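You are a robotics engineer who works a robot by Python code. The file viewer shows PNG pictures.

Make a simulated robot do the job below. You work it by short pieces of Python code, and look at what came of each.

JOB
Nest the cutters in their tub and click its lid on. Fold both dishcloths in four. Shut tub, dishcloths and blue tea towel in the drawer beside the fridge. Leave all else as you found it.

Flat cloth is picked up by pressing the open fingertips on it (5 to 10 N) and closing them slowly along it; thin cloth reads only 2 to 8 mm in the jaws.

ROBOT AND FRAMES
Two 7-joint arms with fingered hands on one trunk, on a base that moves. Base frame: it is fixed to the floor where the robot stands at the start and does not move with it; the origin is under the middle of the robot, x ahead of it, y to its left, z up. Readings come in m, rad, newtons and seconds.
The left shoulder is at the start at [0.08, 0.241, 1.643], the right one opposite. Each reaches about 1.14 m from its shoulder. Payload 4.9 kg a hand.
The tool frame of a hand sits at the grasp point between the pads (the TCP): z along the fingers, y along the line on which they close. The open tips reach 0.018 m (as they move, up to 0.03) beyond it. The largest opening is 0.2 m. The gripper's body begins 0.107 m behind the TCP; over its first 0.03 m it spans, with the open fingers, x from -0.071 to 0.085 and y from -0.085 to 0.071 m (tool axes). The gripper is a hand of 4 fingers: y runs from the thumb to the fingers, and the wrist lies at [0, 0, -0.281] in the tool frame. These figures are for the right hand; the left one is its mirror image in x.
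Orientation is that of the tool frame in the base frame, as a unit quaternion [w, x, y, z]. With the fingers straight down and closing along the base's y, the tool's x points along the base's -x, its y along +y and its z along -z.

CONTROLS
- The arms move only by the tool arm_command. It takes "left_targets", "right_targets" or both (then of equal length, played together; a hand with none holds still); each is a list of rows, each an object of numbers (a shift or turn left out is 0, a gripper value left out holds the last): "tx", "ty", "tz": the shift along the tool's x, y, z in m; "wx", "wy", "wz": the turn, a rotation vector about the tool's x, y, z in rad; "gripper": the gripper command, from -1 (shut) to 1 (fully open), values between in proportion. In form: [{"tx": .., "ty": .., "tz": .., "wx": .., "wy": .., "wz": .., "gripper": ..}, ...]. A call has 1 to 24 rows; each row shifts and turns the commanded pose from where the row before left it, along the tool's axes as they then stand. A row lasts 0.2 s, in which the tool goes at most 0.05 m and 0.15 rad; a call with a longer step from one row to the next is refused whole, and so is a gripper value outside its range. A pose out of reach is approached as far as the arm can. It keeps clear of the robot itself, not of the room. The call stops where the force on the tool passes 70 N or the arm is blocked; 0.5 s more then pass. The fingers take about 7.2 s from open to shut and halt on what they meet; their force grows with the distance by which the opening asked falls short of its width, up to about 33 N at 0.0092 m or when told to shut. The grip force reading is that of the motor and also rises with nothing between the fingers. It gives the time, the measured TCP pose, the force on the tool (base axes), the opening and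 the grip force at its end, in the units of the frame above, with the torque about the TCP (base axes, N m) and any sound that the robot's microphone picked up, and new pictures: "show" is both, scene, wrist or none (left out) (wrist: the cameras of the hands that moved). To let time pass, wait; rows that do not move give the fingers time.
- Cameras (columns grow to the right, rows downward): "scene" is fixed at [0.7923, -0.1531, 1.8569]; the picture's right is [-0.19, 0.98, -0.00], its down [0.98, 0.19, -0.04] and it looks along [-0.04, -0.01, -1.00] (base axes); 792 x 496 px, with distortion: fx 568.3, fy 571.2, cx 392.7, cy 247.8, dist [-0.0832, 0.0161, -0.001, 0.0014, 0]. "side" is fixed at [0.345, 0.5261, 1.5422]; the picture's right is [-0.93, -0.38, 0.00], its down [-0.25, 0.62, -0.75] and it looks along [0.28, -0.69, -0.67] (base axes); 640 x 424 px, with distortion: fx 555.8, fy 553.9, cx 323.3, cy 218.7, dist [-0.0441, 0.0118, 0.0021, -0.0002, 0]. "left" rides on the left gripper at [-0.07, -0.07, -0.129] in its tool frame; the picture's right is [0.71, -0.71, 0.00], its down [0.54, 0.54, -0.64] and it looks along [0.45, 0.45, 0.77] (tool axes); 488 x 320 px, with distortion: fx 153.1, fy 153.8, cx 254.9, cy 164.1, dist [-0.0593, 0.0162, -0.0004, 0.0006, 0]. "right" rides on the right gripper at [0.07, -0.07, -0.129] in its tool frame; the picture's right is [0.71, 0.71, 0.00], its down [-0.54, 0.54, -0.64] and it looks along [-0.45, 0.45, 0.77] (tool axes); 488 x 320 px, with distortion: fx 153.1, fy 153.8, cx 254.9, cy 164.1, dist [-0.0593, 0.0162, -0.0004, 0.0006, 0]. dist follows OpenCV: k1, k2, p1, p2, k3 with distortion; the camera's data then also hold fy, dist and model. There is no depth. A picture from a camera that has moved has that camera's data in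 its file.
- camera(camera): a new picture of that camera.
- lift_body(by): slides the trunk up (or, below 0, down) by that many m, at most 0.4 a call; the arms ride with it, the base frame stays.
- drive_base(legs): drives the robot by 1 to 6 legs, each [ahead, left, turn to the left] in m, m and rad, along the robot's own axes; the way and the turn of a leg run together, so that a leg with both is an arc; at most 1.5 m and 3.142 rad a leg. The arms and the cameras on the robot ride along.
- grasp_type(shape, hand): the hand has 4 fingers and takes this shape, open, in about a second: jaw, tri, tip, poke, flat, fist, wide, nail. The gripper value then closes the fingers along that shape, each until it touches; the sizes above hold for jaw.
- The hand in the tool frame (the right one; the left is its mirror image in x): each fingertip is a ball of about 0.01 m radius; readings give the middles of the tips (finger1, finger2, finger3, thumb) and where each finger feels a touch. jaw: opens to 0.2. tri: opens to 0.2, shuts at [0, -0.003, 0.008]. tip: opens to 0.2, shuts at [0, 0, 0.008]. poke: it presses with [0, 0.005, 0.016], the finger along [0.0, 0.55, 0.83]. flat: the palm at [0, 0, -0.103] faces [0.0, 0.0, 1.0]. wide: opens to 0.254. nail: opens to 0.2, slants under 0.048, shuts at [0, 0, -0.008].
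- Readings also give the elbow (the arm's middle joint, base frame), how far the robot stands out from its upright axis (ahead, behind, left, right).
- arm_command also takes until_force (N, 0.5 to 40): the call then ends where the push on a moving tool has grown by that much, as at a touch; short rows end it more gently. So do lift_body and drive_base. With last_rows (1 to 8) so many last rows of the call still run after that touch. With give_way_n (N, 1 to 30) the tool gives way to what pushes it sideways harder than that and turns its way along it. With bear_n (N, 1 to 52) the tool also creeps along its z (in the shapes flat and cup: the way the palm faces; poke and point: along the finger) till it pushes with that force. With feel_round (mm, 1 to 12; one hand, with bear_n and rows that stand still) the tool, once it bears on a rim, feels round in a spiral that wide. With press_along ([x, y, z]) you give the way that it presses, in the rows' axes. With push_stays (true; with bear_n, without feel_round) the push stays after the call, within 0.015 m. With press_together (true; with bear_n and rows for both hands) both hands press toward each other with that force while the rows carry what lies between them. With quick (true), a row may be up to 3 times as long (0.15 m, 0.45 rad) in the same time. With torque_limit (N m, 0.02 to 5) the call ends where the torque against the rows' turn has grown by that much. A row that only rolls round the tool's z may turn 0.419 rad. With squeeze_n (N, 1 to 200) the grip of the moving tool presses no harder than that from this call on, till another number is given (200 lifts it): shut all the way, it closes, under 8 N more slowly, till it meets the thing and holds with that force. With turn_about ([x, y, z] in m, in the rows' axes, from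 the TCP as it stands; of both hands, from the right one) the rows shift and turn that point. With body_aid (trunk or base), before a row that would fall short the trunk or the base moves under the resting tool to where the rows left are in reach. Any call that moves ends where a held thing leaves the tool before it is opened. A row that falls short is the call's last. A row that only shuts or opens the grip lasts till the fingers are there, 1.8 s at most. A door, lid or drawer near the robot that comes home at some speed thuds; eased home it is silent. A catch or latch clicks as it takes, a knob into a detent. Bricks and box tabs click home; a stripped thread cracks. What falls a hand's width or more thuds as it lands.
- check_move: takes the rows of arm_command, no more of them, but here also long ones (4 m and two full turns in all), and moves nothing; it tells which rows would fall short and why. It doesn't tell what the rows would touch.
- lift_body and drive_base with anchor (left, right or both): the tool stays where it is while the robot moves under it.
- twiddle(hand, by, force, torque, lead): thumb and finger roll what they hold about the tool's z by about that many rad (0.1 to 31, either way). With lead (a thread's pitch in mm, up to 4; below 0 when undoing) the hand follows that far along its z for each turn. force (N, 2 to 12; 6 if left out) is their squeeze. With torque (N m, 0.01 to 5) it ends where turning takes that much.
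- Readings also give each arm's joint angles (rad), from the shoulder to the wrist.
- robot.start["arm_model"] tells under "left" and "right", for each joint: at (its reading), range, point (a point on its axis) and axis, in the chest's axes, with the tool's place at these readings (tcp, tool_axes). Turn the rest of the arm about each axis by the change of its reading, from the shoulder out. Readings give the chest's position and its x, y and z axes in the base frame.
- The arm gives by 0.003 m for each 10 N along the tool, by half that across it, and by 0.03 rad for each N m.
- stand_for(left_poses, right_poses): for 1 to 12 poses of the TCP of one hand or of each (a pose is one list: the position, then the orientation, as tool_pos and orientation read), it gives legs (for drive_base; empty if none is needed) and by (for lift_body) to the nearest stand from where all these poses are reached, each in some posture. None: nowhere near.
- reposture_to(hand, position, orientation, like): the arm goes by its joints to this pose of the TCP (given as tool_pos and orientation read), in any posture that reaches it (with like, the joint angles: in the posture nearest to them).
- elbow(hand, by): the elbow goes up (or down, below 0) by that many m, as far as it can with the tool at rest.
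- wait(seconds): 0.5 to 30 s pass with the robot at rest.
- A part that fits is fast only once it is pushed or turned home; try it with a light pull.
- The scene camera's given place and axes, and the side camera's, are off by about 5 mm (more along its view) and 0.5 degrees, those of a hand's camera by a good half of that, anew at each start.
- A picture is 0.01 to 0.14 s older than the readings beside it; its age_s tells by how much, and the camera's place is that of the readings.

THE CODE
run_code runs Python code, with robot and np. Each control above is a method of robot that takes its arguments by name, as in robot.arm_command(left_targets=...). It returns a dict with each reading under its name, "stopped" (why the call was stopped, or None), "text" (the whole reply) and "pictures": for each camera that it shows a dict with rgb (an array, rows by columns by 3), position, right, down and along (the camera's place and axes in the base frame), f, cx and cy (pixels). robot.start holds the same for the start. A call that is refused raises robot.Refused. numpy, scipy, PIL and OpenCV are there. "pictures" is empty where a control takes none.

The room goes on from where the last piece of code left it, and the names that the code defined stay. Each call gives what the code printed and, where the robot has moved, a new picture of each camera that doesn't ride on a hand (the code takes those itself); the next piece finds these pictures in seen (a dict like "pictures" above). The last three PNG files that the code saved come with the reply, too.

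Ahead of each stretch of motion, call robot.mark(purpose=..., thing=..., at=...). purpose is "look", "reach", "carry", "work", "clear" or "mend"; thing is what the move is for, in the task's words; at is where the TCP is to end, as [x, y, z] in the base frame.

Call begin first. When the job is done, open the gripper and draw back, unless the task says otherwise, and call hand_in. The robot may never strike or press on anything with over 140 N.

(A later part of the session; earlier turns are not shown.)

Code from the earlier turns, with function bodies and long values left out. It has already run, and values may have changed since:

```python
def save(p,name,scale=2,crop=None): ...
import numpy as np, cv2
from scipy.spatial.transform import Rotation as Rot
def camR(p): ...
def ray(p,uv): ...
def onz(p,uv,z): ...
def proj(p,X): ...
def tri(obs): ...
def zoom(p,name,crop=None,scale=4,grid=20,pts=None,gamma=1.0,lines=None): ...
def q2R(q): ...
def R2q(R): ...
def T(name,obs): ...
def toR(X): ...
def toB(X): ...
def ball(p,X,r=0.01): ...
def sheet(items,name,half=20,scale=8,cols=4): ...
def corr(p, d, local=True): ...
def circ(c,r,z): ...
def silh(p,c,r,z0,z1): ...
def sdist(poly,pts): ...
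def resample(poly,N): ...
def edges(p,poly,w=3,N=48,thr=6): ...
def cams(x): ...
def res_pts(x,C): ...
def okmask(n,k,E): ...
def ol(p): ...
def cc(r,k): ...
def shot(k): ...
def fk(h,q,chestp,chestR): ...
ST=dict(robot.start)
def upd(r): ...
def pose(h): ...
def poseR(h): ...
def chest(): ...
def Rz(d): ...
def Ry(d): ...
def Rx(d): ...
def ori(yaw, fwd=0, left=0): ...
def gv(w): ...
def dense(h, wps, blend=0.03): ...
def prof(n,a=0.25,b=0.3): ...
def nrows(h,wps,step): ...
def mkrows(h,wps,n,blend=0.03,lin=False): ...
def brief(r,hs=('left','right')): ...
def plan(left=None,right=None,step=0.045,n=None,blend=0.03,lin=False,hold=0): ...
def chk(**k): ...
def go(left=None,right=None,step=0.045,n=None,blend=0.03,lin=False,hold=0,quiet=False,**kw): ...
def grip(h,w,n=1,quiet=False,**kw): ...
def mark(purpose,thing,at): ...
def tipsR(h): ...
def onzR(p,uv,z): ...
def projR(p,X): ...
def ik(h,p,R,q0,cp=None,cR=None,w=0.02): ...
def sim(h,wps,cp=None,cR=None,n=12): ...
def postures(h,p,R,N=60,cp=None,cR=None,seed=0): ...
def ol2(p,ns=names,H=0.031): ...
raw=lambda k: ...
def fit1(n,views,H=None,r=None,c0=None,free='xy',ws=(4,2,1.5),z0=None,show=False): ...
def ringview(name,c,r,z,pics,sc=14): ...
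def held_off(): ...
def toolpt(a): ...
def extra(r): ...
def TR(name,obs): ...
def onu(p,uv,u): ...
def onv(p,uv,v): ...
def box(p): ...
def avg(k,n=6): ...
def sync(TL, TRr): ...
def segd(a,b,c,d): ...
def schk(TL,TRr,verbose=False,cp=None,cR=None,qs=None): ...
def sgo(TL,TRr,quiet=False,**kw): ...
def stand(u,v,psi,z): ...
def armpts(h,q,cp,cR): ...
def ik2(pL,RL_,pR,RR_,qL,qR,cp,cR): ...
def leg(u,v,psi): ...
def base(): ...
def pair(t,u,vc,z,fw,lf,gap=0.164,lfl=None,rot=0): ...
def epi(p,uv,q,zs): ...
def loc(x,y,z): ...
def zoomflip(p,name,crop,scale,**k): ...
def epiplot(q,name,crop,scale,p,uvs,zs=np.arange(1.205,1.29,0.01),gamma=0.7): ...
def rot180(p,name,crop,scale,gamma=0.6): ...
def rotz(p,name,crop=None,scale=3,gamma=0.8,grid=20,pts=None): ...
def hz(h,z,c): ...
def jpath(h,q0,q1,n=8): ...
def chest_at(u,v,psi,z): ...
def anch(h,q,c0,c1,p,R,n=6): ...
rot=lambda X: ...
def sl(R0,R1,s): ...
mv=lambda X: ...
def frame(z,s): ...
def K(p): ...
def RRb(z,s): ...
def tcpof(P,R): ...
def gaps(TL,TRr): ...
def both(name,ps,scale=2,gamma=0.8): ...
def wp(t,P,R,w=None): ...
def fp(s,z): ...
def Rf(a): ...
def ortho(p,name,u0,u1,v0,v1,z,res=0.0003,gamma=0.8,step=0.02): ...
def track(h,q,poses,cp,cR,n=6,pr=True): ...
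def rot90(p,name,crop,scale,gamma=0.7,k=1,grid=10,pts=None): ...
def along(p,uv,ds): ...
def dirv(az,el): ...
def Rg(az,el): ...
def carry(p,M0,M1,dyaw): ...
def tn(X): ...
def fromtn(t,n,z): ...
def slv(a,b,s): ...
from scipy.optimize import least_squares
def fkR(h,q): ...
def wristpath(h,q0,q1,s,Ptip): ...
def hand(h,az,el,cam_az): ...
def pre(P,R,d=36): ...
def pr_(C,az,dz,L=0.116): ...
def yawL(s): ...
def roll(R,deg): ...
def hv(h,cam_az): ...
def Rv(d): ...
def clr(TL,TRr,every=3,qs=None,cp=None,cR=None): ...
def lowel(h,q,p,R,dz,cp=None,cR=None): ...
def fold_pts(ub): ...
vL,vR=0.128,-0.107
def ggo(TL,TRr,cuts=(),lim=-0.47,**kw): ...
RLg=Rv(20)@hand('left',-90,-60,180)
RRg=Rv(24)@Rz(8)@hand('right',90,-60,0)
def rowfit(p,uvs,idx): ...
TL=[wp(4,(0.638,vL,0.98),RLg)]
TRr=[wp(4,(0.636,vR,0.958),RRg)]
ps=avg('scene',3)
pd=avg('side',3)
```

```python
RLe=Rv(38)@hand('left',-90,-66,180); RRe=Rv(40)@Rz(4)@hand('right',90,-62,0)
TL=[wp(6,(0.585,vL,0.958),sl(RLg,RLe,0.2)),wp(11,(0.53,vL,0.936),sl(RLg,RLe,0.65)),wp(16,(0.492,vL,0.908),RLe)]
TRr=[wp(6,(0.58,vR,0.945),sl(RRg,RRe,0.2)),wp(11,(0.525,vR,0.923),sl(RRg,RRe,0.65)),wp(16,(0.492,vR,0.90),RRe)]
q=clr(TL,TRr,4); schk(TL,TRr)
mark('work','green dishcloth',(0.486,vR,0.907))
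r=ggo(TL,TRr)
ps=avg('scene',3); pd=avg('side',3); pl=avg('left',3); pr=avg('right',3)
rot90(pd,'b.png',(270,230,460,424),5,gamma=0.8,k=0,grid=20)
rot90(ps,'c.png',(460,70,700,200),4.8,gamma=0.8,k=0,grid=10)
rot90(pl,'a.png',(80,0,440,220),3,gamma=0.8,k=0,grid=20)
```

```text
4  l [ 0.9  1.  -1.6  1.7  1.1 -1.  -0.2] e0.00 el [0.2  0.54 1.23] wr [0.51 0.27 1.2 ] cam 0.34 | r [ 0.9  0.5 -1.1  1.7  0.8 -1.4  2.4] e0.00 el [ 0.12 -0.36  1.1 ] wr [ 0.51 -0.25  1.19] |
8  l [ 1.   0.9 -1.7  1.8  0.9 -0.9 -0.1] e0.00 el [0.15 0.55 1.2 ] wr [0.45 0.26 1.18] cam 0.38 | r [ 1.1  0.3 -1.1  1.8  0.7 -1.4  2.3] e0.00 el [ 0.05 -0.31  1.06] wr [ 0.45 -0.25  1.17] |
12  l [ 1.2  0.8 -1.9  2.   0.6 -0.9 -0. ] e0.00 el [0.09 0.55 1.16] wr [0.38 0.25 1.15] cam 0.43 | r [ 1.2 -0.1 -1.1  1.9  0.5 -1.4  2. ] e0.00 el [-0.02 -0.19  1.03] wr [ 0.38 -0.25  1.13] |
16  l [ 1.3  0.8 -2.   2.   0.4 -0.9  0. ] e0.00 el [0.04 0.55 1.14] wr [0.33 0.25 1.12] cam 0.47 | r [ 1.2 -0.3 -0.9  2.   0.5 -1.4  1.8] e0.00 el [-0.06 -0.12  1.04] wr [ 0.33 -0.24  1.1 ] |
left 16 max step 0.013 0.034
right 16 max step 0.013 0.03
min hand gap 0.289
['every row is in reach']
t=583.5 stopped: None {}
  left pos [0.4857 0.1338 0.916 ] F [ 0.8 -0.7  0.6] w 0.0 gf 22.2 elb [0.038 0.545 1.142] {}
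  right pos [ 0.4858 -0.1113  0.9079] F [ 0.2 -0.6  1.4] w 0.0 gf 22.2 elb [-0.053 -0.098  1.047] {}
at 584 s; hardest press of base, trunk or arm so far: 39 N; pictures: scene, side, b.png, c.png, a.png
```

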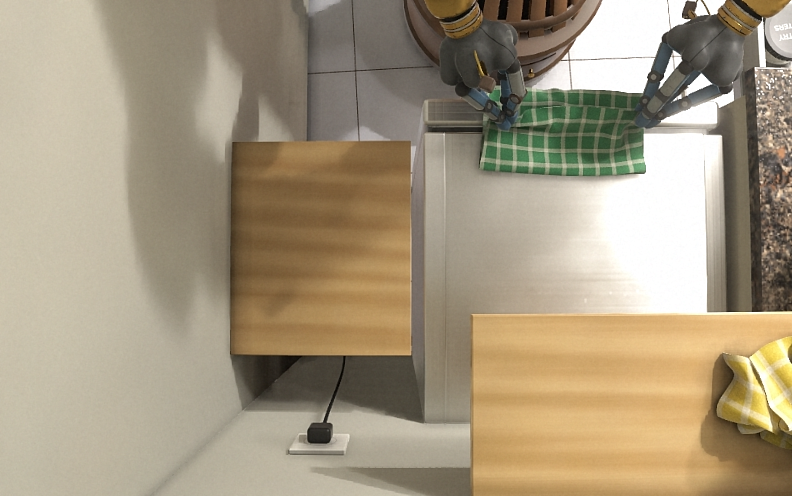

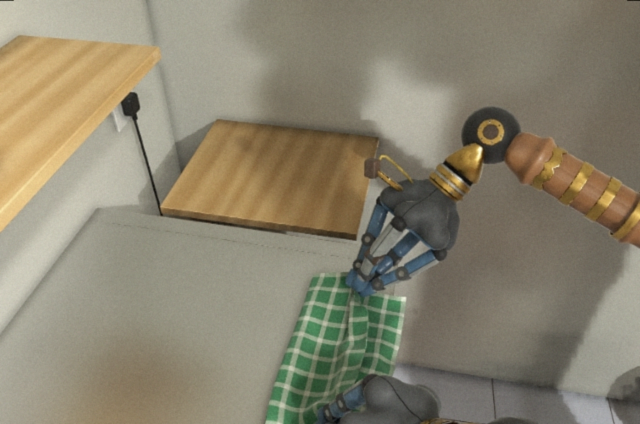

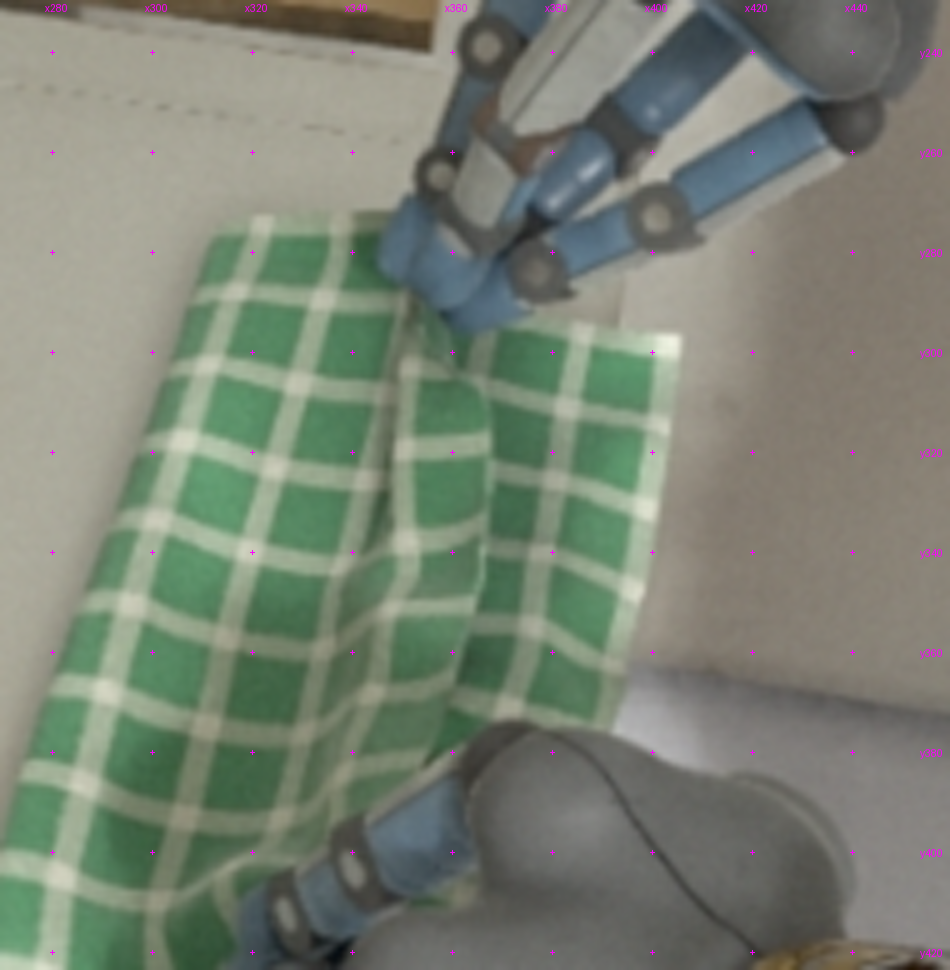

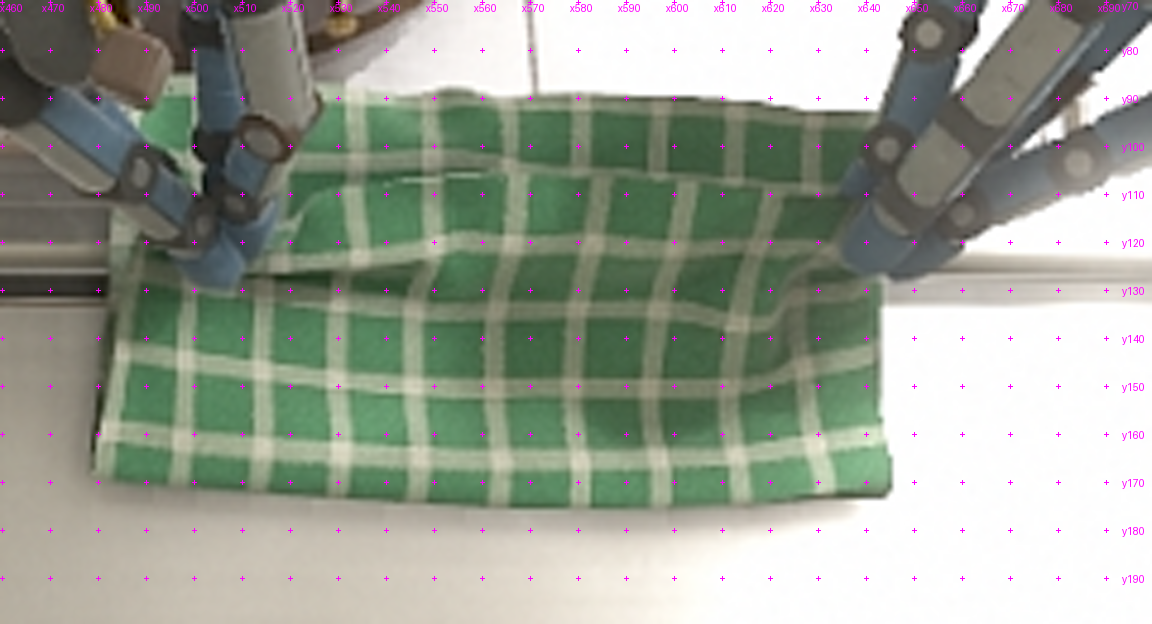

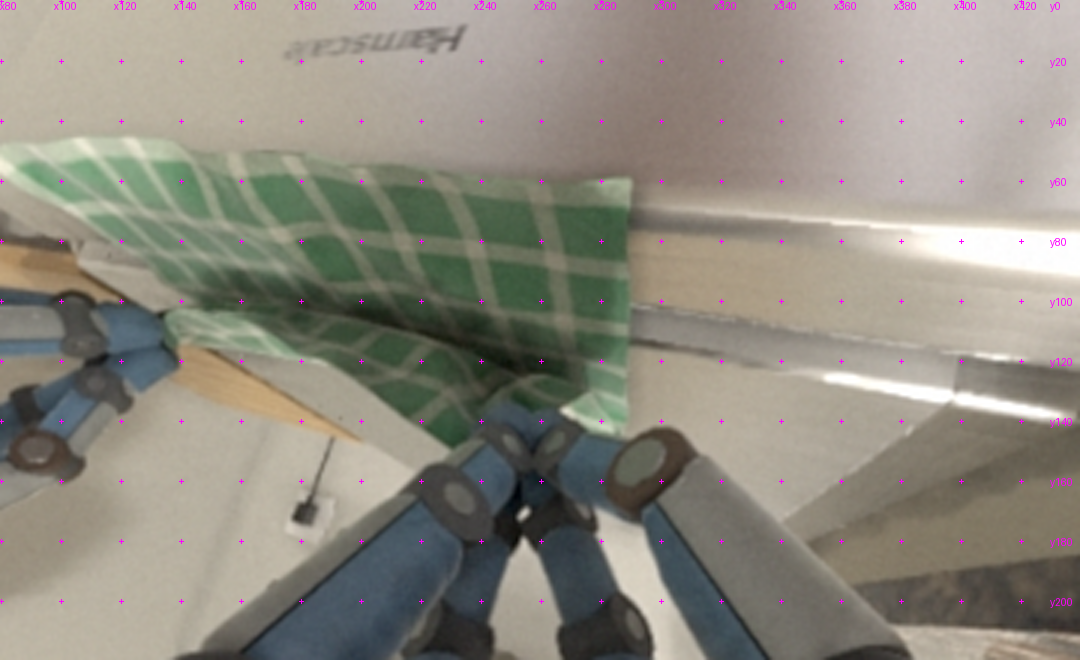

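```python
TL=[wp(5,(0.46,vL,0.89),RLe)]
TRr=[wp(5,(0.463,vR+0.002,0.886),RRe)]
q=clr(TL,TRr,5); schk(TL,TRr)
r=ggo(TL,TRr)
ps=avg('scene',3); pd=avg('side',3); pl=avg('left',3); pr=avg('right',3)
rot90(pd,'b.png',(270,230,460,424),5,gamma=0.8,k=0,grid=20)
rot90(ps,'c.png',(460,70,700,200),4.8,gamma=0.8,k=0,grid=10)
rot90(pl,'a.png',(40,0,400,220),3,gamma=0.8,k=0,grid=20)
```

```text
5  l [ 1.4  0.7 -2.1  2.   0.4 -0.8  0. ] e0.00 el [0.01 0.55 1.13] wr [0.3  0.25 1.1 ] cam 0.50 | r [ 1.3 -0.4 -0.9  2.   0.4 -1.4  1.7] e0.00 el [-0.07 -0.07  1.06] wr [ 0.3  -0.24  1.09] |
left 5 max step 0.011 0.001
right 5 max step 0.01 0.003
min hand gap 0.286
['every row is in reach']
t=585.0 stopped: None {}
  left pos [0.4536 0.1328 0.8979] F [ 1.1 -0.7  0.6] w 0.0 gf 21.8 elb [0.011 0.547 1.137] {}
  right pos [ 0.4573 -0.1099  0.8937] F [ 0.4 -0.2 -0.5] w 0.0 gf 22.0 elb [-0.072 -0.066  1.057] {}
at 585 s; hardest press of base, trunk or arm so far: 39 N; pictures: scene, side, b.png, c.png, a.png
```

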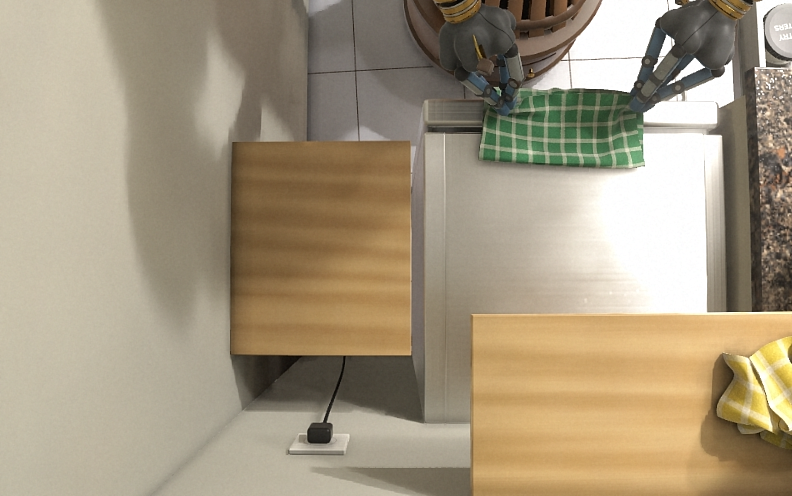

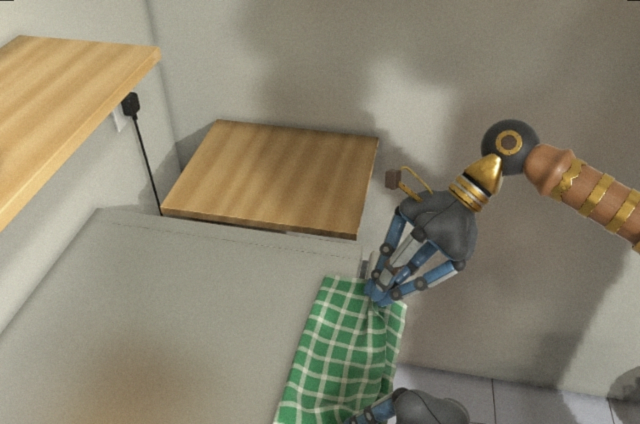

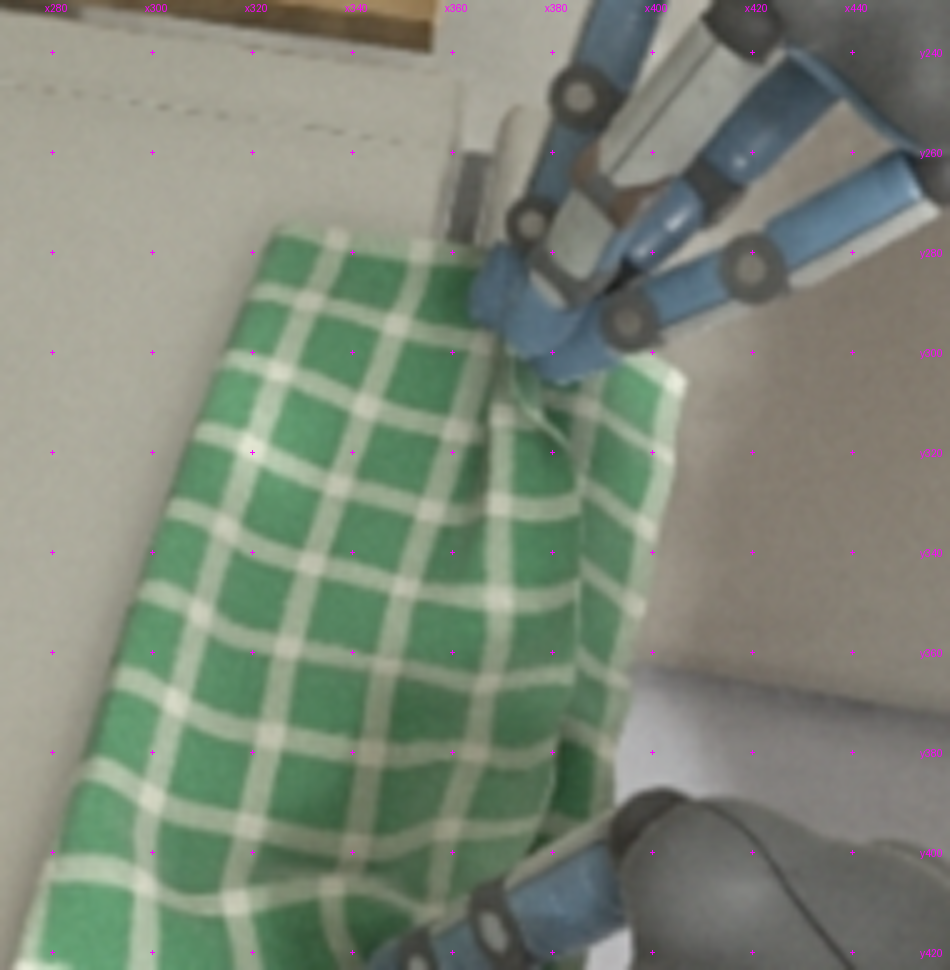

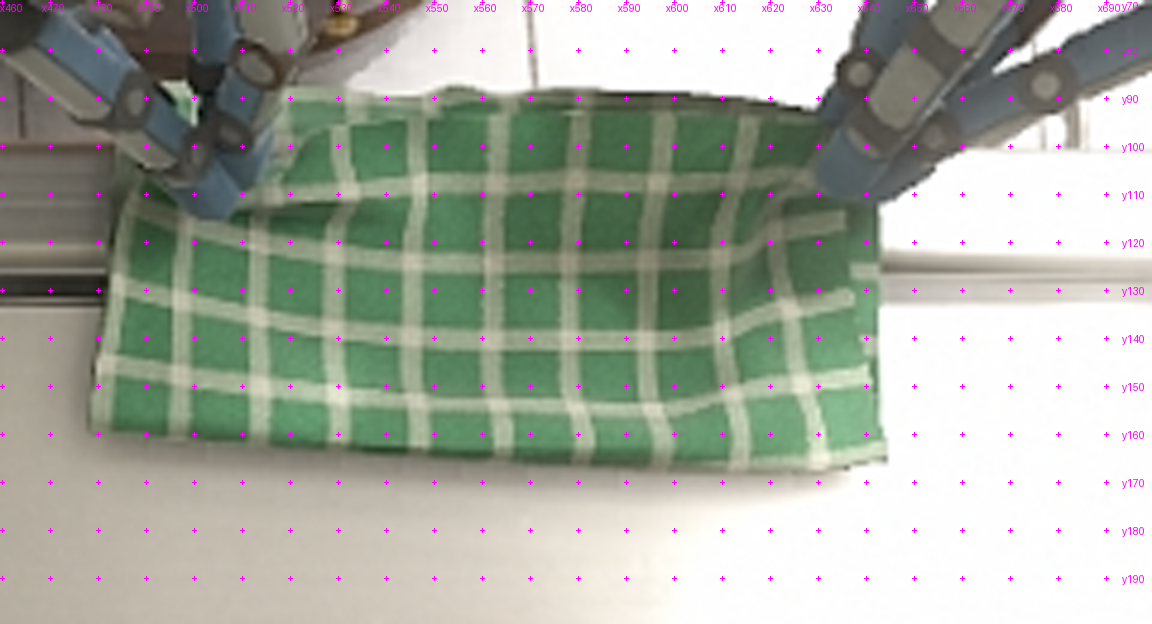

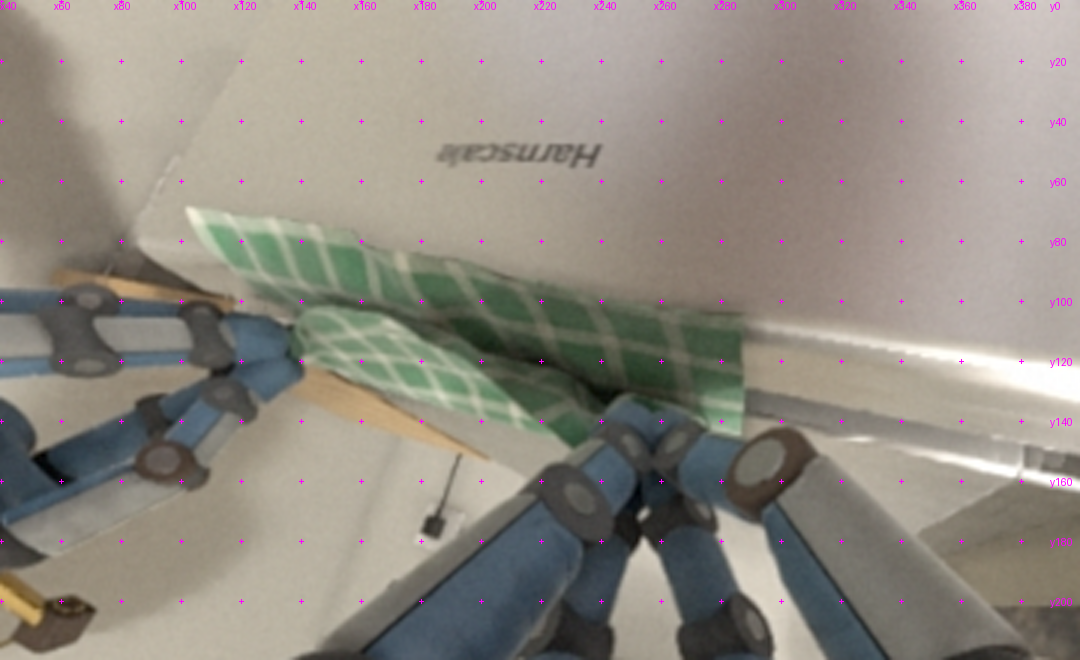

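```python
mark('clear','green dishcloth',(0.41,-0.14,0.93))
r=upd(robot.arm_command(left_targets=[dict(gripper=gv(0.028))],right_targets=[dict(gripper=gv(0.028))]))
pL,RL0=poseR('left'); pR,RR0=poseR('right')
RRq=hand('right',25,-30,25)
TL=[(6,pL-0.045*RL0[:,2]+[0,0.008,-0.005],RL0,0.034),(10,pL-0.075*RL0[:,2]+[0,0.01,0.015],RL0,0.044)]
TRr=[(6,pR-0.045*RR0[:,2]+[-0.008,-0.004,-0.008],RR0,0.034),(10,pR-0.07*RR0[:,2]+[-0.03,-0.002,-0.02],sl(RR0,RRq,0.5),0.044)]
q=clr(TL,TRr,5); schk(TL,TRr)
r=ggo(TL,TRr)
ps=avg('scene',3); pd=avg('side',3); pl=avg('left',3); pr=avg('right',3)
rot90(pd,'b.png',(270,250,440,424),5.5,gamma=0.8,k=0,grid=10)
rot90(ps,'c.png',(460,70,700,200),4.8,gamma=0.8,k=0,grid=10)
rot90(pl,'a.png',(80,40,360,200),4,gamma=0.8,k=0,grid=20)
```

```text
5  l [ 1.5  0.8 -2.2  2.1  0.4 -0.8  0. ] e0.00 el [-0.    0.57  1.15] wr [0.28 0.27 1.12] cam 0.48 | r [ 1.3 -0.4 -0.8  2.1  0.5 -1.5  1.6] e0.00 el [-0.08 -0.06  1.06] wr [ 0.28 -0.26  1.11] |
10  l [ 1.5  0.9 -2.2  2.3  0.4 -0.9  0.1] e0.00 el [-0.02  0.6   1.17] wr [0.25 0.29 1.17] cam 0.45 | r [ 1.2 -0.6 -0.6  2.2  0.6 -1.4  1.3] e0.00 el [-0.13 -0.    1.09] wr [ 0.2  -0.26  1.09] |
left 10 max step 0.016 0.0
right 10 max step 0.012 0.076
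min hand gap 0.289
['every row is in reach']
t=588.8 stopped: None {}
  left pos [0.4115 0.1733 0.9662] F [ 1.7  0.8 -0.4] w 0.0437 gf 0.0 elb [-0.021  0.598  1.179] {}
  right pos [ 0.3884 -0.1453  0.9217] F [-0.7 -0.4  1.6] w 0.0433 gf 0.1 elb [-0.113  0.015  1.099] {}
at 589 s; hardest press of base, trunk or arm so far: 39 N; pictures: scene, side, b.png, c.png, a.png
```

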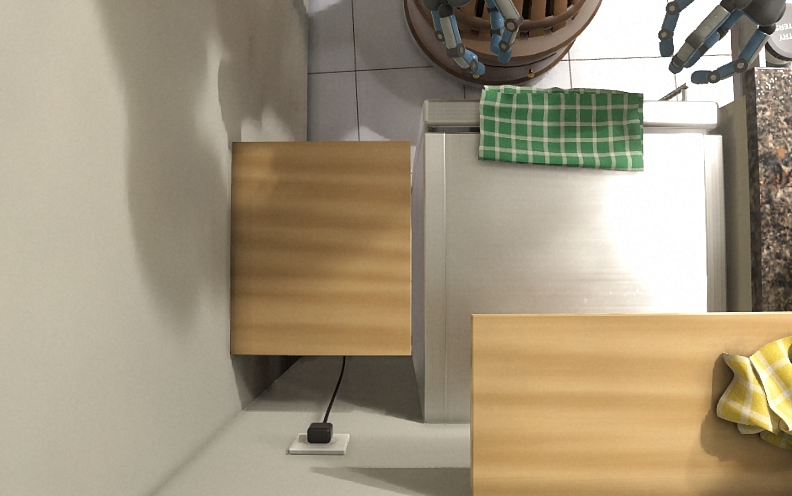

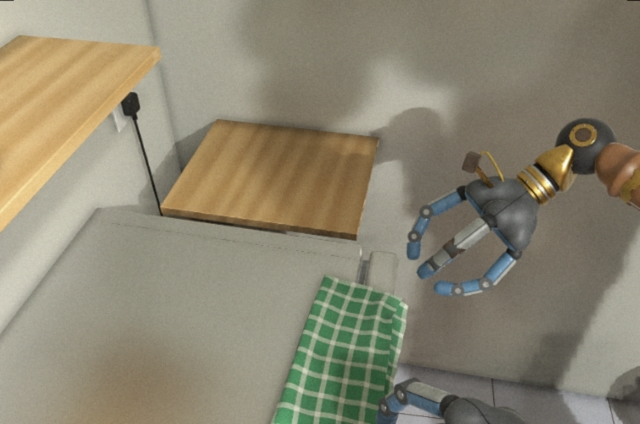

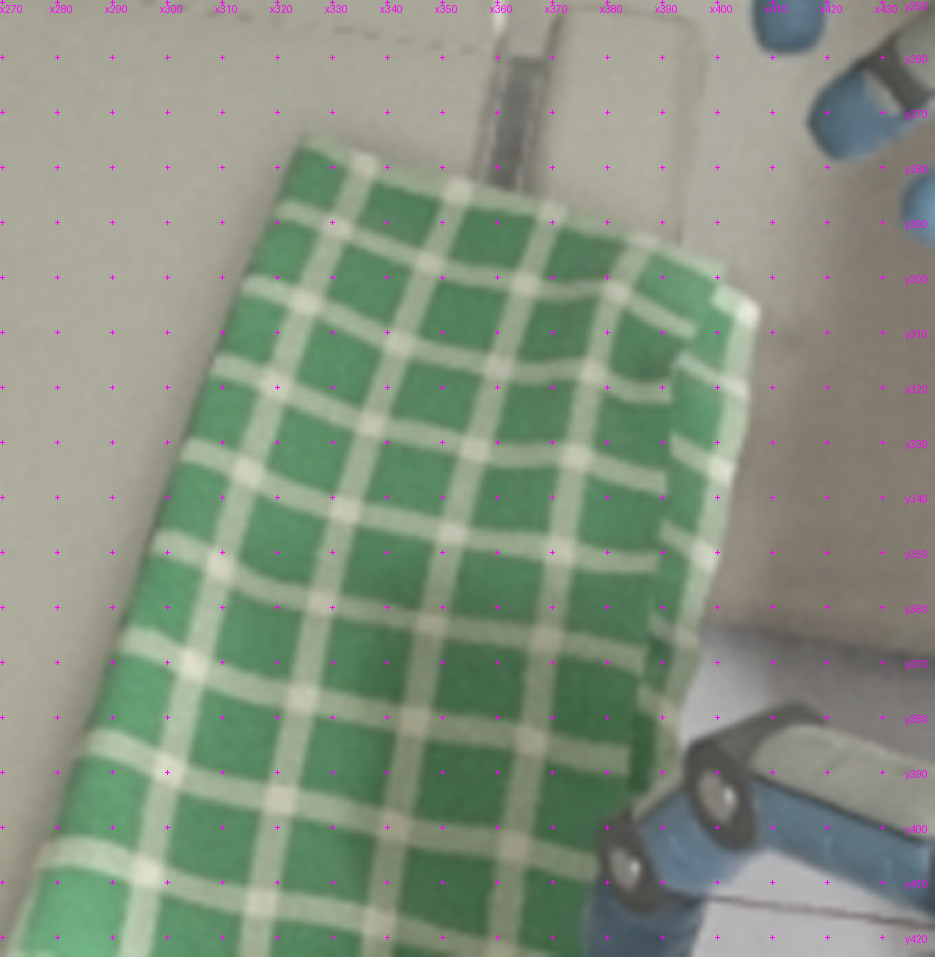

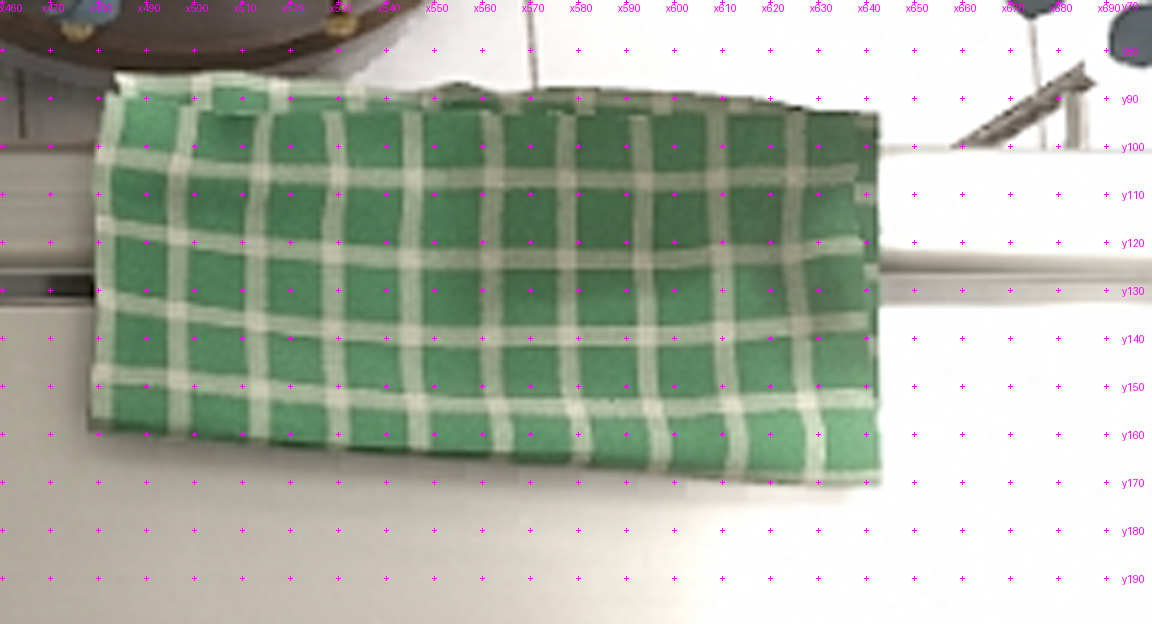

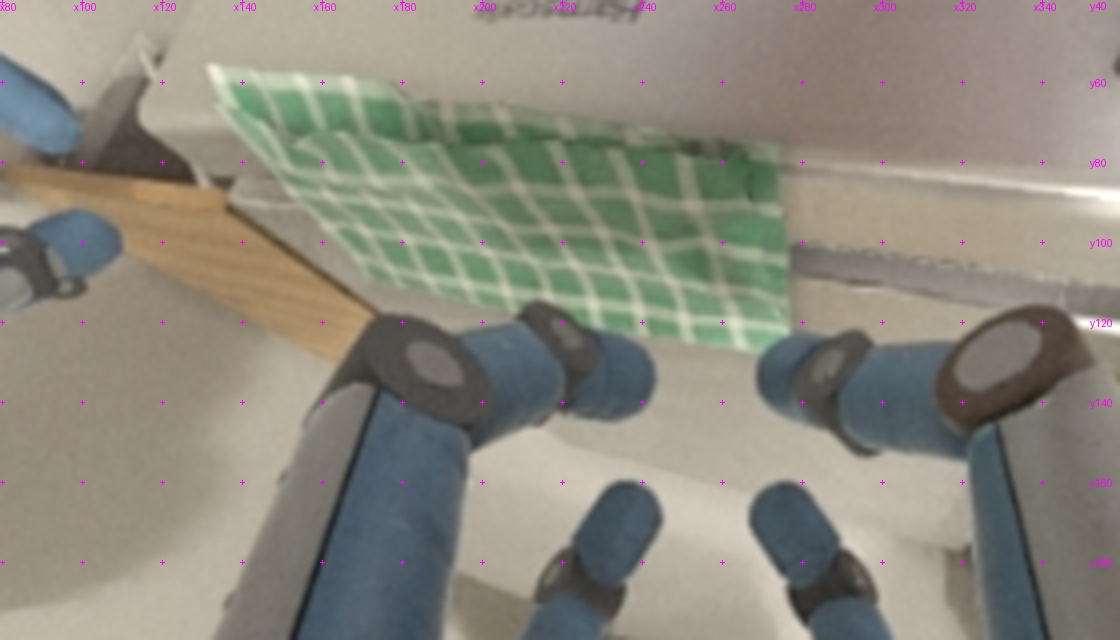

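```python
print(r['text']); print(toR(ST['chest position']))
J=toR(fk('right',np.array(ST['right_joint angles']),*chest())[2]); print(J)
A0=TR('A',[(ps,(483.3,84.8)),(pd,(407.5,305)),(pl,(131.5,55.5))])
D0=TR('D',[(ps,(481.8,88.8)),(pd,(401.5,297.5)),(pl,(132.5,65))])
TR('top k9 c0',[(ps,(481.5,102)),(pd,(387,293))]); TR('top k9 c1',[(ps,(497.5,104)),(pd,(381.5,302.5))])
TR('top edge c1',[(ps,(499,92)),(pd,(395.5,310))]); TR('bot edge c1',[(ps,(501.5,86.5)),(pd,(403.5,320))])
TR('k6 c0',[(ps,(480.5,147)),(pd,(335.5,279.5))]); TR('k6 c1',[(ps,(496.5,148.5)),(pd,(331,291))]); TR('k6 c2',[(ps,(513,151)),(pd,(325,304.5))])
TR('k5 c0',[(ps,(479,158.5)),(pd,(324.5,275))]); TR('k7 c1',[(ps,(496.5,134)),(pd,(348,297))])
rot90(pr,'a.png',(100,0,420,220),3.5,gamma=0.8,k=0,grid=20)
```

```text
time_s: 588.8
left_tool_pos: [0.3711, 0.2483, 0.9662]
left_orientation: [0.279, 0.849, 0.375, 0.246]
left_contact_force: [1.5, 1.1, -0.4]
left_ft_torque: [0.15, 0.02, -0.26]
left_grip_width: 0.0437
left_gripper_force: 0.0
left_shape: jaw
left_fingertips: [[-0.0307, -0.0001, 0.0088], [0.0002, 0.0316, 0.0084], [0.0321, -0.0002, 0.0084], [0.0008, -0.0325, 0.0078]]
left_joint angles: [1.522, 0.883, -2.189, 2.258, 0.421, -0.904, 0.07]
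left_elbow: [-0.134, 0.583, 1.179]
right_tool_pos: [0.4089, -0.0689, 0.9217]
right_orientation: [-0.337, 0.89, -0.115, 0.287]
right_contact_force: [-0.6, -0.5, 1.6]
right_ft_torque: [-0.04, -0.01, -0.02]
right_grip_width: 0.0433
right_gripper_force: 0.1
right_shape: jaw
right_fingertips: [[0.0323, 0.0, 0.0074], [0.0004, 0.0313, 0.0081], [-0.0311, -0.0003, 0.0074], [0.0006, -0.0323, 0.008]]
right_joint angles: [1.243, -0.627, -0.579, 2.201, 0.562, -1.415, 1.22]
right_elbow: [-0.114, -0.007, 1.099]
left joints allow a turn about the tool's z of: [4.538, -3.316]
right joints allow a turn about the tool's z of: [2.269, 0.0]
trunk travel left (down, up): [-0.499, 0.341]
robot x, y, heading: [-0.141, -0.0034, 0.208]
stands out: [0.6, 0.3, 0.66, 0.36]
chest position: [-0.1389, 0.0018, 1.4813]
chest axes: [[0.9777, 0.2098, -0.0022], [-0.2098, 0.9778, -0.0017], [0.0018, 0.0021, 1.0]]
hardest press of base, trunk or arm so far: 39 N
stops so far: 1
[-0.136   0.0281  1.4813]
[[-0.0569 -0.2077  1.5927]
 [-0.0567 -0.2081  1.4824]
 [-0.0834 -0.1345  1.3734]
 [-0.1149  0.0185  1.099 ]
 [-0.0082 -0.0652  1.071 ]
 [ 0.1939 -0.2585  1.0946]
 [ 0.2415 -0.2298  1.052 ]]
A [ 0.4144 -0.1363  0.8352] [array([-0. ,  0.2]), array([-0.4,  0.6]), array([-0.9, -0.1])]
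D [ 0.4254 -0.1409  0.8465] [array([-0. ,  0.1]), array([-0.2,  0.3]), array([-0.5, -0. ])]
top k9 c0 [ 0.4498 -0.1426  0.8506] [array([-0.1, -0.4]), array([-0.5,  0.1])]
top k9 c1 [ 0.4558 -0.1152  0.8582] [array([-0.1, -0.3]), array([-0.3,  0.1])]
top edge c1 [ 0.4322 -0.1107  0.851 ] [array([-0. , -0.1]), array([-0.1,  0. ])]
bot edge c1 [ 0.4178 -0.1036  0.8383] [array([-0. , -0.2]), array([-0.2,  0. ])]
k6 c0 [ 0.5342 -0.1467  0.8599] [array([0. , 0.1]), array([ 0.1, -0. ])]
k6 c1 [ 0.5369 -0.1189  0.8625] [array([-0. , -0.1]), array([-0.2,  0. ])]
k6 c2 [ 0.5411 -0.0898  0.8628] [array([-0.1, -0.3]), array([-0.3,  0.1])]
k5 c0 [ 0.5541 -0.1502  0.8622] [array([-0.1, -0.4]), array([-0.4,  0.1])]
k7 c1 [ 0.5093 -0.1174  0.856 ] [array([-0.1, -0.3]), array([-0.3,  0.1])]
at 589 s; hardest press of base, trunk or arm so far: 39 N; pictures: a.png
```

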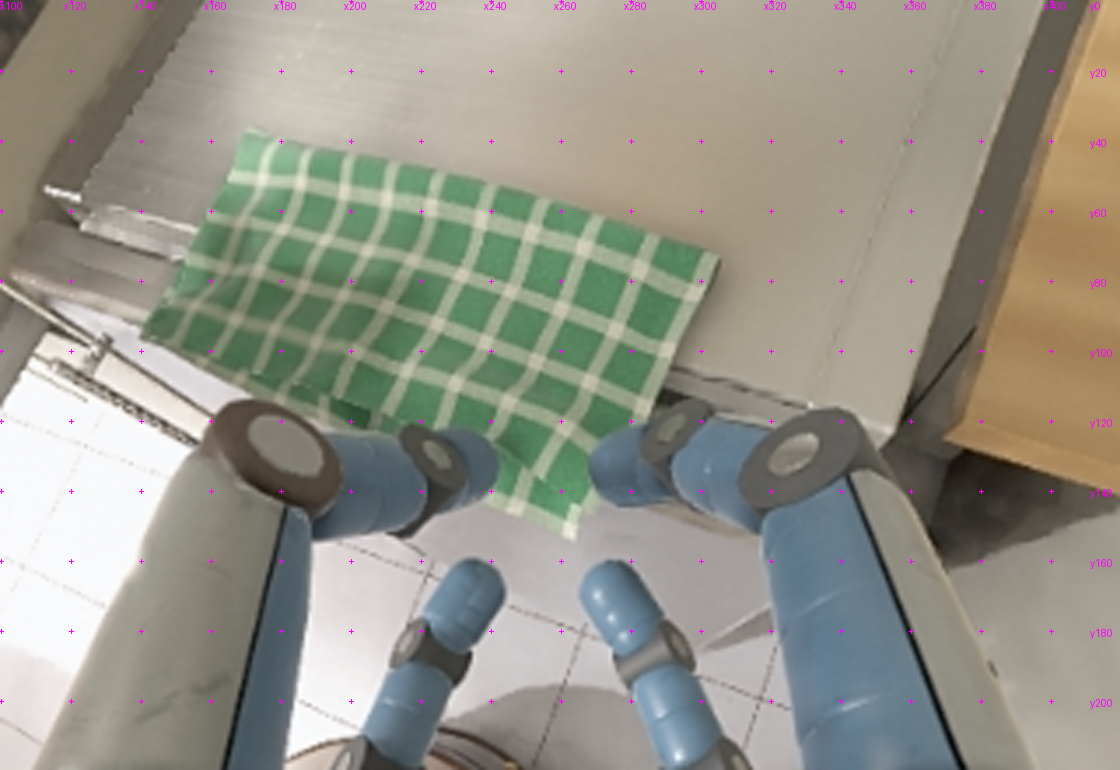

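```python
qr=np.array(ST['right_joint angles']); ql=np.array(ST['left_joint angles'])
qr2=lowel('right',qr,*poseR('right'),-0.2); print(qr2,toR(fk('right',qr2,*chest())[2])[3])
RP=hand('right',10,-20,10)
RLc=Rv(8)@hv('left',180)
TRr=[wp(8,(0.378,-0.13,0.87),sl(poseR('right')[1],RP,0.8),0.058),wp(12,(0.392,-0.121,0.848),RP,0.058),wp(18,(0.44,-0.112,0.846),RP,0.058)]
TL=[wp(9,(0.49,0.03,0.985),sl(poseR('left')[1],RLc,0.55),0.046),wp(18,(0.548,-0.12,0.93),RLc,0.046)]
print('as is'); q=clr(TL,TRr,3); schk(TL,TRr)
print('low'); q=clr(TL,TRr,3,qs=dict(left=ql,right=qr2))
```

```text
[ 0.2315 -0.443  -0.0075  2.1894  0.6567 -1.0887  1.7053] [-0.2069 -0.177   1.0603]
as is
3  l [ 1.4  0.8 -2.1  2.2  0.4 -1.1  0.1] e0.00 el [0.02 0.58 1.16] wr [0.28 0.25 1.19] cam 0.43 | r [ 1.2 -0.7 -0.5  2.2  0.6 -1.3  1.1] e0.00 el [-0.13  0.04  1.11] wr [ 0.17 -0.24  1.07] |
6  l [ 1.   0.8 -1.8  2.1  0.5 -1.4  0.2] e0.00 el [0.12 0.51 1.15] wr [0.33 0.17 1.23] cam 0.42 | r [ 1.2 -0.8 -0.4  2.1  0.8 -1.1  0.9] e0.00 el [-0.15  0.07  1.14] wr [ 0.13 -0.21  1.02] |
9  l [ 0.7  0.8 -1.6  2.   0.6 -1.5  0.3] e0.00 el [0.21 0.45 1.17] wr [0.39 0.08 1.25] cam 0.40 | r [ 1.2 -0.8 -0.4  2.   1.  -0.9  0.7] e0.00 el [-0.16  0.08  1.15] wr [ 0.12 -0.19  0.98] |
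12  l [ 0.4  0.9 -1.5  1.7  0.7 -1.6  0.4] e0.00 el [0.26 0.37 1.19] wr [0.44 0.   1.25] cam 0.39 | r [ 1.2 -0.8 -0.4  1.9  1.1 -0.9  0.5] e0.00 el [-0.15  0.07  1.15] wr [ 0.12 -0.17  0.95] |
15  l [ 0.1  0.9 -1.4  1.4  0.8 -1.6  0.4] e0.00 el [0.3  0.29 1.22] wr [ 0.49 -0.08  1.23] cam 0.38 | r [ 1.3 -0.8 -0.5  1.9  1.1 -0.8  0.6] e0.00 el [-0.13  0.07  1.14] wr [ 0.15 -0.16  0.95] |
18  l [ 0.   1.  -1.3  1.3  0.8 -1.5  0.4] e0.00 el [0.31 0.24 1.24] wr [ 0.51 -0.12  1.22] cam 0.39 | r [ 1.3 -0.8 -0.5  1.8  1.  -0.8  0.6] e0.00 el [-0.12  0.07  1.13] wr [ 0.17 -0.16  0.95] |
left 18 max step 0.026 0.054
right 18 max step 0.011 0.061
min hand gap 0.199
['every row is in reach']
low
3  l [ 1.4  0.8 -2.1  2.2  0.4 -1.1  0.1] e0.00 el [0.02 0.58 1.16] wr [0.28 0.25 1.19] cam 0.43 | r [ 0.2 -0.5 -0.   2.2  0.7 -0.9  1.7] e0.00 el [-0.23 -0.17  1.07] wr [ 0.17 -0.24  1.07] |
6  l [ 1.   0.8 -1.8  2.1  0.5 -1.4  0.2] e0.00 el [0.12 0.51 1.15] wr [0.33 0.17 1.23] cam 0.42 | r [ 0.2 -0.6 -0.1  2.1  0.7 -0.6  1.5] e0.00 el [-0.27 -0.16  1.09] wr [ 0.13 -0.21  1.02] |
9  l [ 0.7  0.8 -1.6  2.   0.6 -1.5  0.3] e0.00 el [0.21 0.45 1.17] wr [0.39 0.08 1.25] cam 0.40 | r [ 0.2 -0.6 -0.1  2.   0.8 -0.3  1.4] e0.00 el [-0.28 -0.17  1.09] wr [ 0.12 -0.19  0.98] |
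12  l [ 0.4  0.9 -1.5  1.7  0.7 -1.6  0.4] e0.00 el [0.26 0.37 1.19] wr [0.44 0.   1.25] cam 0.39 | r [ 0.1 -0.6 -0.1  1.9  0.8 -0.2  1.4] e0.00 el [-0.27 -0.18  1.09] wr [ 0.12 -0.17  0.95] |
15  l [ 0.1  0.9 -1.4  1.4  0.8 -1.6  0.4] e0.00 el [0.3  0.29 1.22] wr [ 0.49 -0.08  1.23] cam 0.38 | r [ 0.2 -0.5 -0.2  1.9  0.8 -0.2  1.4] e0.00 el [-0.24 -0.17  1.08] wr [ 0.15 -0.16  0.95] |
18  l [ 0.   1.  -1.3  1.3  0.8 -1.5  0.4] e0.00 el [0.31 0.24 1.24] wr [ 0.51 -0.12  1.22] cam 0.39 | r [ 0.3 -0.5 -0.2  1.8  0.8 -0.2  1.4] e0.00 el [-0.23 -0.16  1.07] wr [ 0.17 -0.16  0.95] |
at 589 s; hardest press of base, trunk or arm so far: 39 N; pictures: scene, side
```

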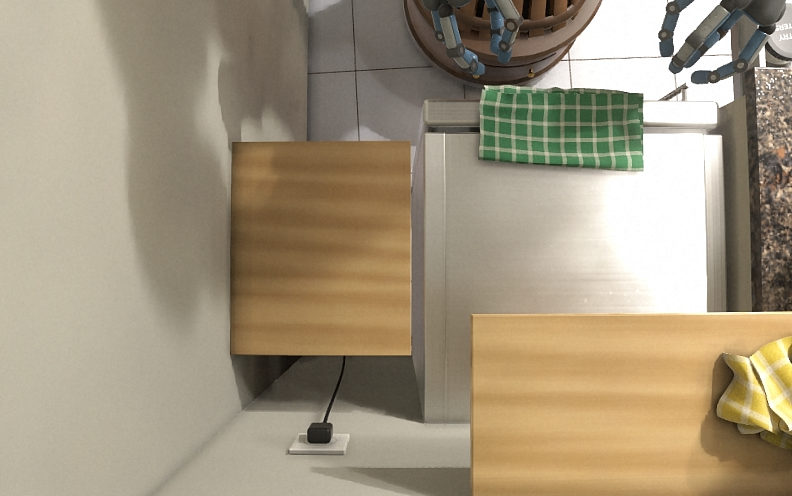

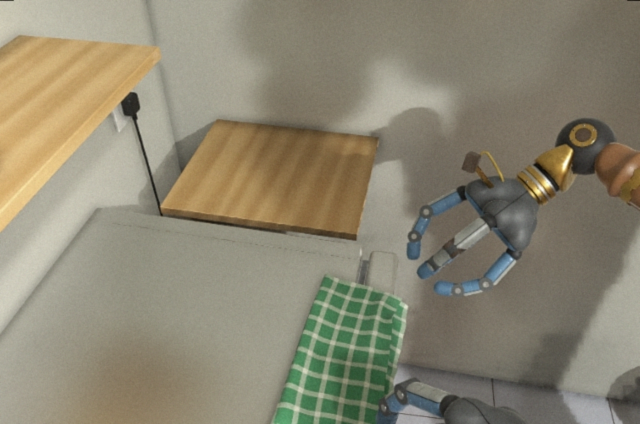

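```python
def posture(h,q,p,R,ax,val,cp=None,cR=None):
    c=chest() if cp is None else (cp,cR); rng=np.array(robot.start['arm_model'][h]['range'])
    def f(x):
        pp,RR,J=fk(h,x,*c); pp=toR(pp); RR=np.array([toR(RR[:,i]) for i in range(3)]).T
        return np.r_[(pp-p)*100,Rot.from_matrix(R.T@RR).as_rotvec()*30,(toR(J)[3][ax]-val)*2]
    return least_squares(f,np.clip(q,rng[:,0]+.06,rng[:,1]-.06),bounds=(rng[:,0]+.05,rng[:,1]-.05)).x
Ppre=np.array([0.37,-0.128,0.865])
RP=hand('right',10,-20,10)
qa=ik('right',tcpof(Ppre,RP),RP,qr2,*chest())[0]
for val in (-0.17,-0.22,-0.27,-0.32,-0.37):
    qa=posture('right',qa,tcpof(Ppre,RP),RP,1,val); print(val,qa.round(2),toR(fk('right',qa,*chest())[2])[3])
    if val in(-0.27,-0.37):
        for s in np.linspace(0,1,6):
            p,R,_=fkR('right',qr+(qa-qr)*s); print('     ',p.round(3),R[:,2].round(2))
```

```text
-0.17 [ 0.16 -0.65 -0.13  1.98  0.93 -0.22  1.29] [-0.2916 -0.17    1.1015]
-0.22 [-0.04 -0.64 -0.06  1.98  0.43 -0.13  1.87] [-0.29   -0.22    1.0988]
-0.27 [-0.24 -0.64  0.02  1.98 -0.48 -0.14  2.87] [-0.2812 -0.27    1.0984]
      [ 0.385 -0.143  0.924] [ 0.68  0.41 -0.61]
      [ 0.352 -0.151  0.854] [ 0.62  0.24 -0.74]
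      [ 0.33  -0.174  0.816] [ 0.63  0.06 -0.78]
      [ 0.33  -0.192  0.812] [ 0.72 -0.06 -0.69]
      [ 0.347 -0.181  0.834] [ 0.85 -0.03 -0.53]
      [ 0.36  -0.13   0.869] [ 0.93  0.16 -0.34]
-0.32 [-0.26 -0.64  0.02  1.98 -0.55 -0.15  2.95] [-0.2799 -0.2751  1.0985]
-0.37 [-0.26 -0.64  0.02  1.98 -0.55 -0.15  2.95] [-0.2798 -0.2752  1.0985]
      [ 0.385 -0.143  0.924] [ 0.68  0.41 -0.61]
      [ 0.349 -0.152  0.851] [ 0.62  0.23 -0.75]
      [ 0.326 -0.178  0.813] [ 0.62  0.04 -0.78]
      [ 0.328 -0.197  0.81 ] [ 0.71 -0.08 -0.7 ]
      [ 0.347 -0.185  0.835] [ 0.85 -0.05 -0.53]
      [ 0.36  -0.13   0.869] [ 0.93  0.16 -0.34]
at 589 s; hardest press of base, trunk or arm so far: 39 N; pictures: none, as the robot has not moved
```

```python
mark('reach','green dishcloth',(0.44,-0.113,0.86))
r=upd(robot.elbow(hand='right',by=-0.08)); brief(r,['right']); print(ST['right_joint angles'])
RP=hand('right',12,-34,12)
TRr=[wp(6,(0.385,-0.13,0.872),sl(poseR('right')[1],RP,0.85),0.06),wp(10,(0.405,-0.121,0.843),RP,0.06)]
TL=[wp(10,(0.50,0.04,0.975),sl(poseR('left')[1],RLc,0.6),0.046)]
q=clr(TL,TRr,2); schk(TL,TRr)
```

```text
t=589.2 stopped: None {}
  right pos [ 0.3883 -0.1447  0.922 ] F [-0.4 -0.1  1.8] w 0.0433 gf 0.1 elb [-0.113  0.015  1.099] {}
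[1.243, -0.627, -0.579, 2.201, 0.56, -1.415, 1.223]
2  l [ 1.4  0.8 -2.1  2.2  0.4 -1.   0.1] e0.00 el [0.   0.59 1.17] wr [0.27 0.27 1.18] cam 0.44 | r [ 1.2 -0.7 -0.6  2.2  0.6 -1.3  1.2] e0.00 el [-0.12  0.03  1.11] wr [ 0.19 -0.25  1.08] |
4  l [ 1.2  0.8 -2.   2.2  0.5 -1.2  0.1] e0.00 el [0.06 0.55 1.15] wr [0.3  0.22 1.2 ] cam 0.43 | r [ 1.2 -0.8 -0.5  2.2  0.6 -1.2  1.1] e0.00 el [-0.14  0.06  1.13] wr [ 0.17 -0.21  1.06] |
6  l [ 1.   0.8 -1.8  2.1  0.5 -1.4  0.2] e0.00 el [0.13 0.51 1.15] wr [0.35 0.16 1.22] cam 0.42 | r [ 1.2 -0.8 -0.5  2.1  0.6 -1.   1. ] e0.00 el [-0.15  0.07  1.14] wr [ 0.15 -0.19  1.04] |
8  l [ 0.8  0.8 -1.6  2.   0.6 -1.5  0.3] e0.00 el [0.19 0.47 1.17] wr [0.39 0.11 1.24] cam 0.40 | r [ 1.2 -0.8 -0.5  2.1  0.6 -0.9  1. ] e0.00 el [-0.15  0.07  1.14] wr [ 0.16 -0.18  1.02] |
10  l [ 0.7  0.8 -1.6  1.9  0.6 -1.5  0.3] e0.00 el [0.21 0.45 1.17] wr [0.4  0.09 1.25] cam 0.40 | r [ 1.2 -0.8 -0.5  2.   0.6 -0.9  1. ] e0.00 el [-0.14  0.07  1.14] wr [ 0.17 -0.17  1.01] |
left 10 max step 0.023 0.059
right 10 max step 0.012 0.055
min hand gap 0.269
['every row is in reach']
at 589 s; hardest press of base, trunk or arm so far: 39 N; pictures: scene, side
```

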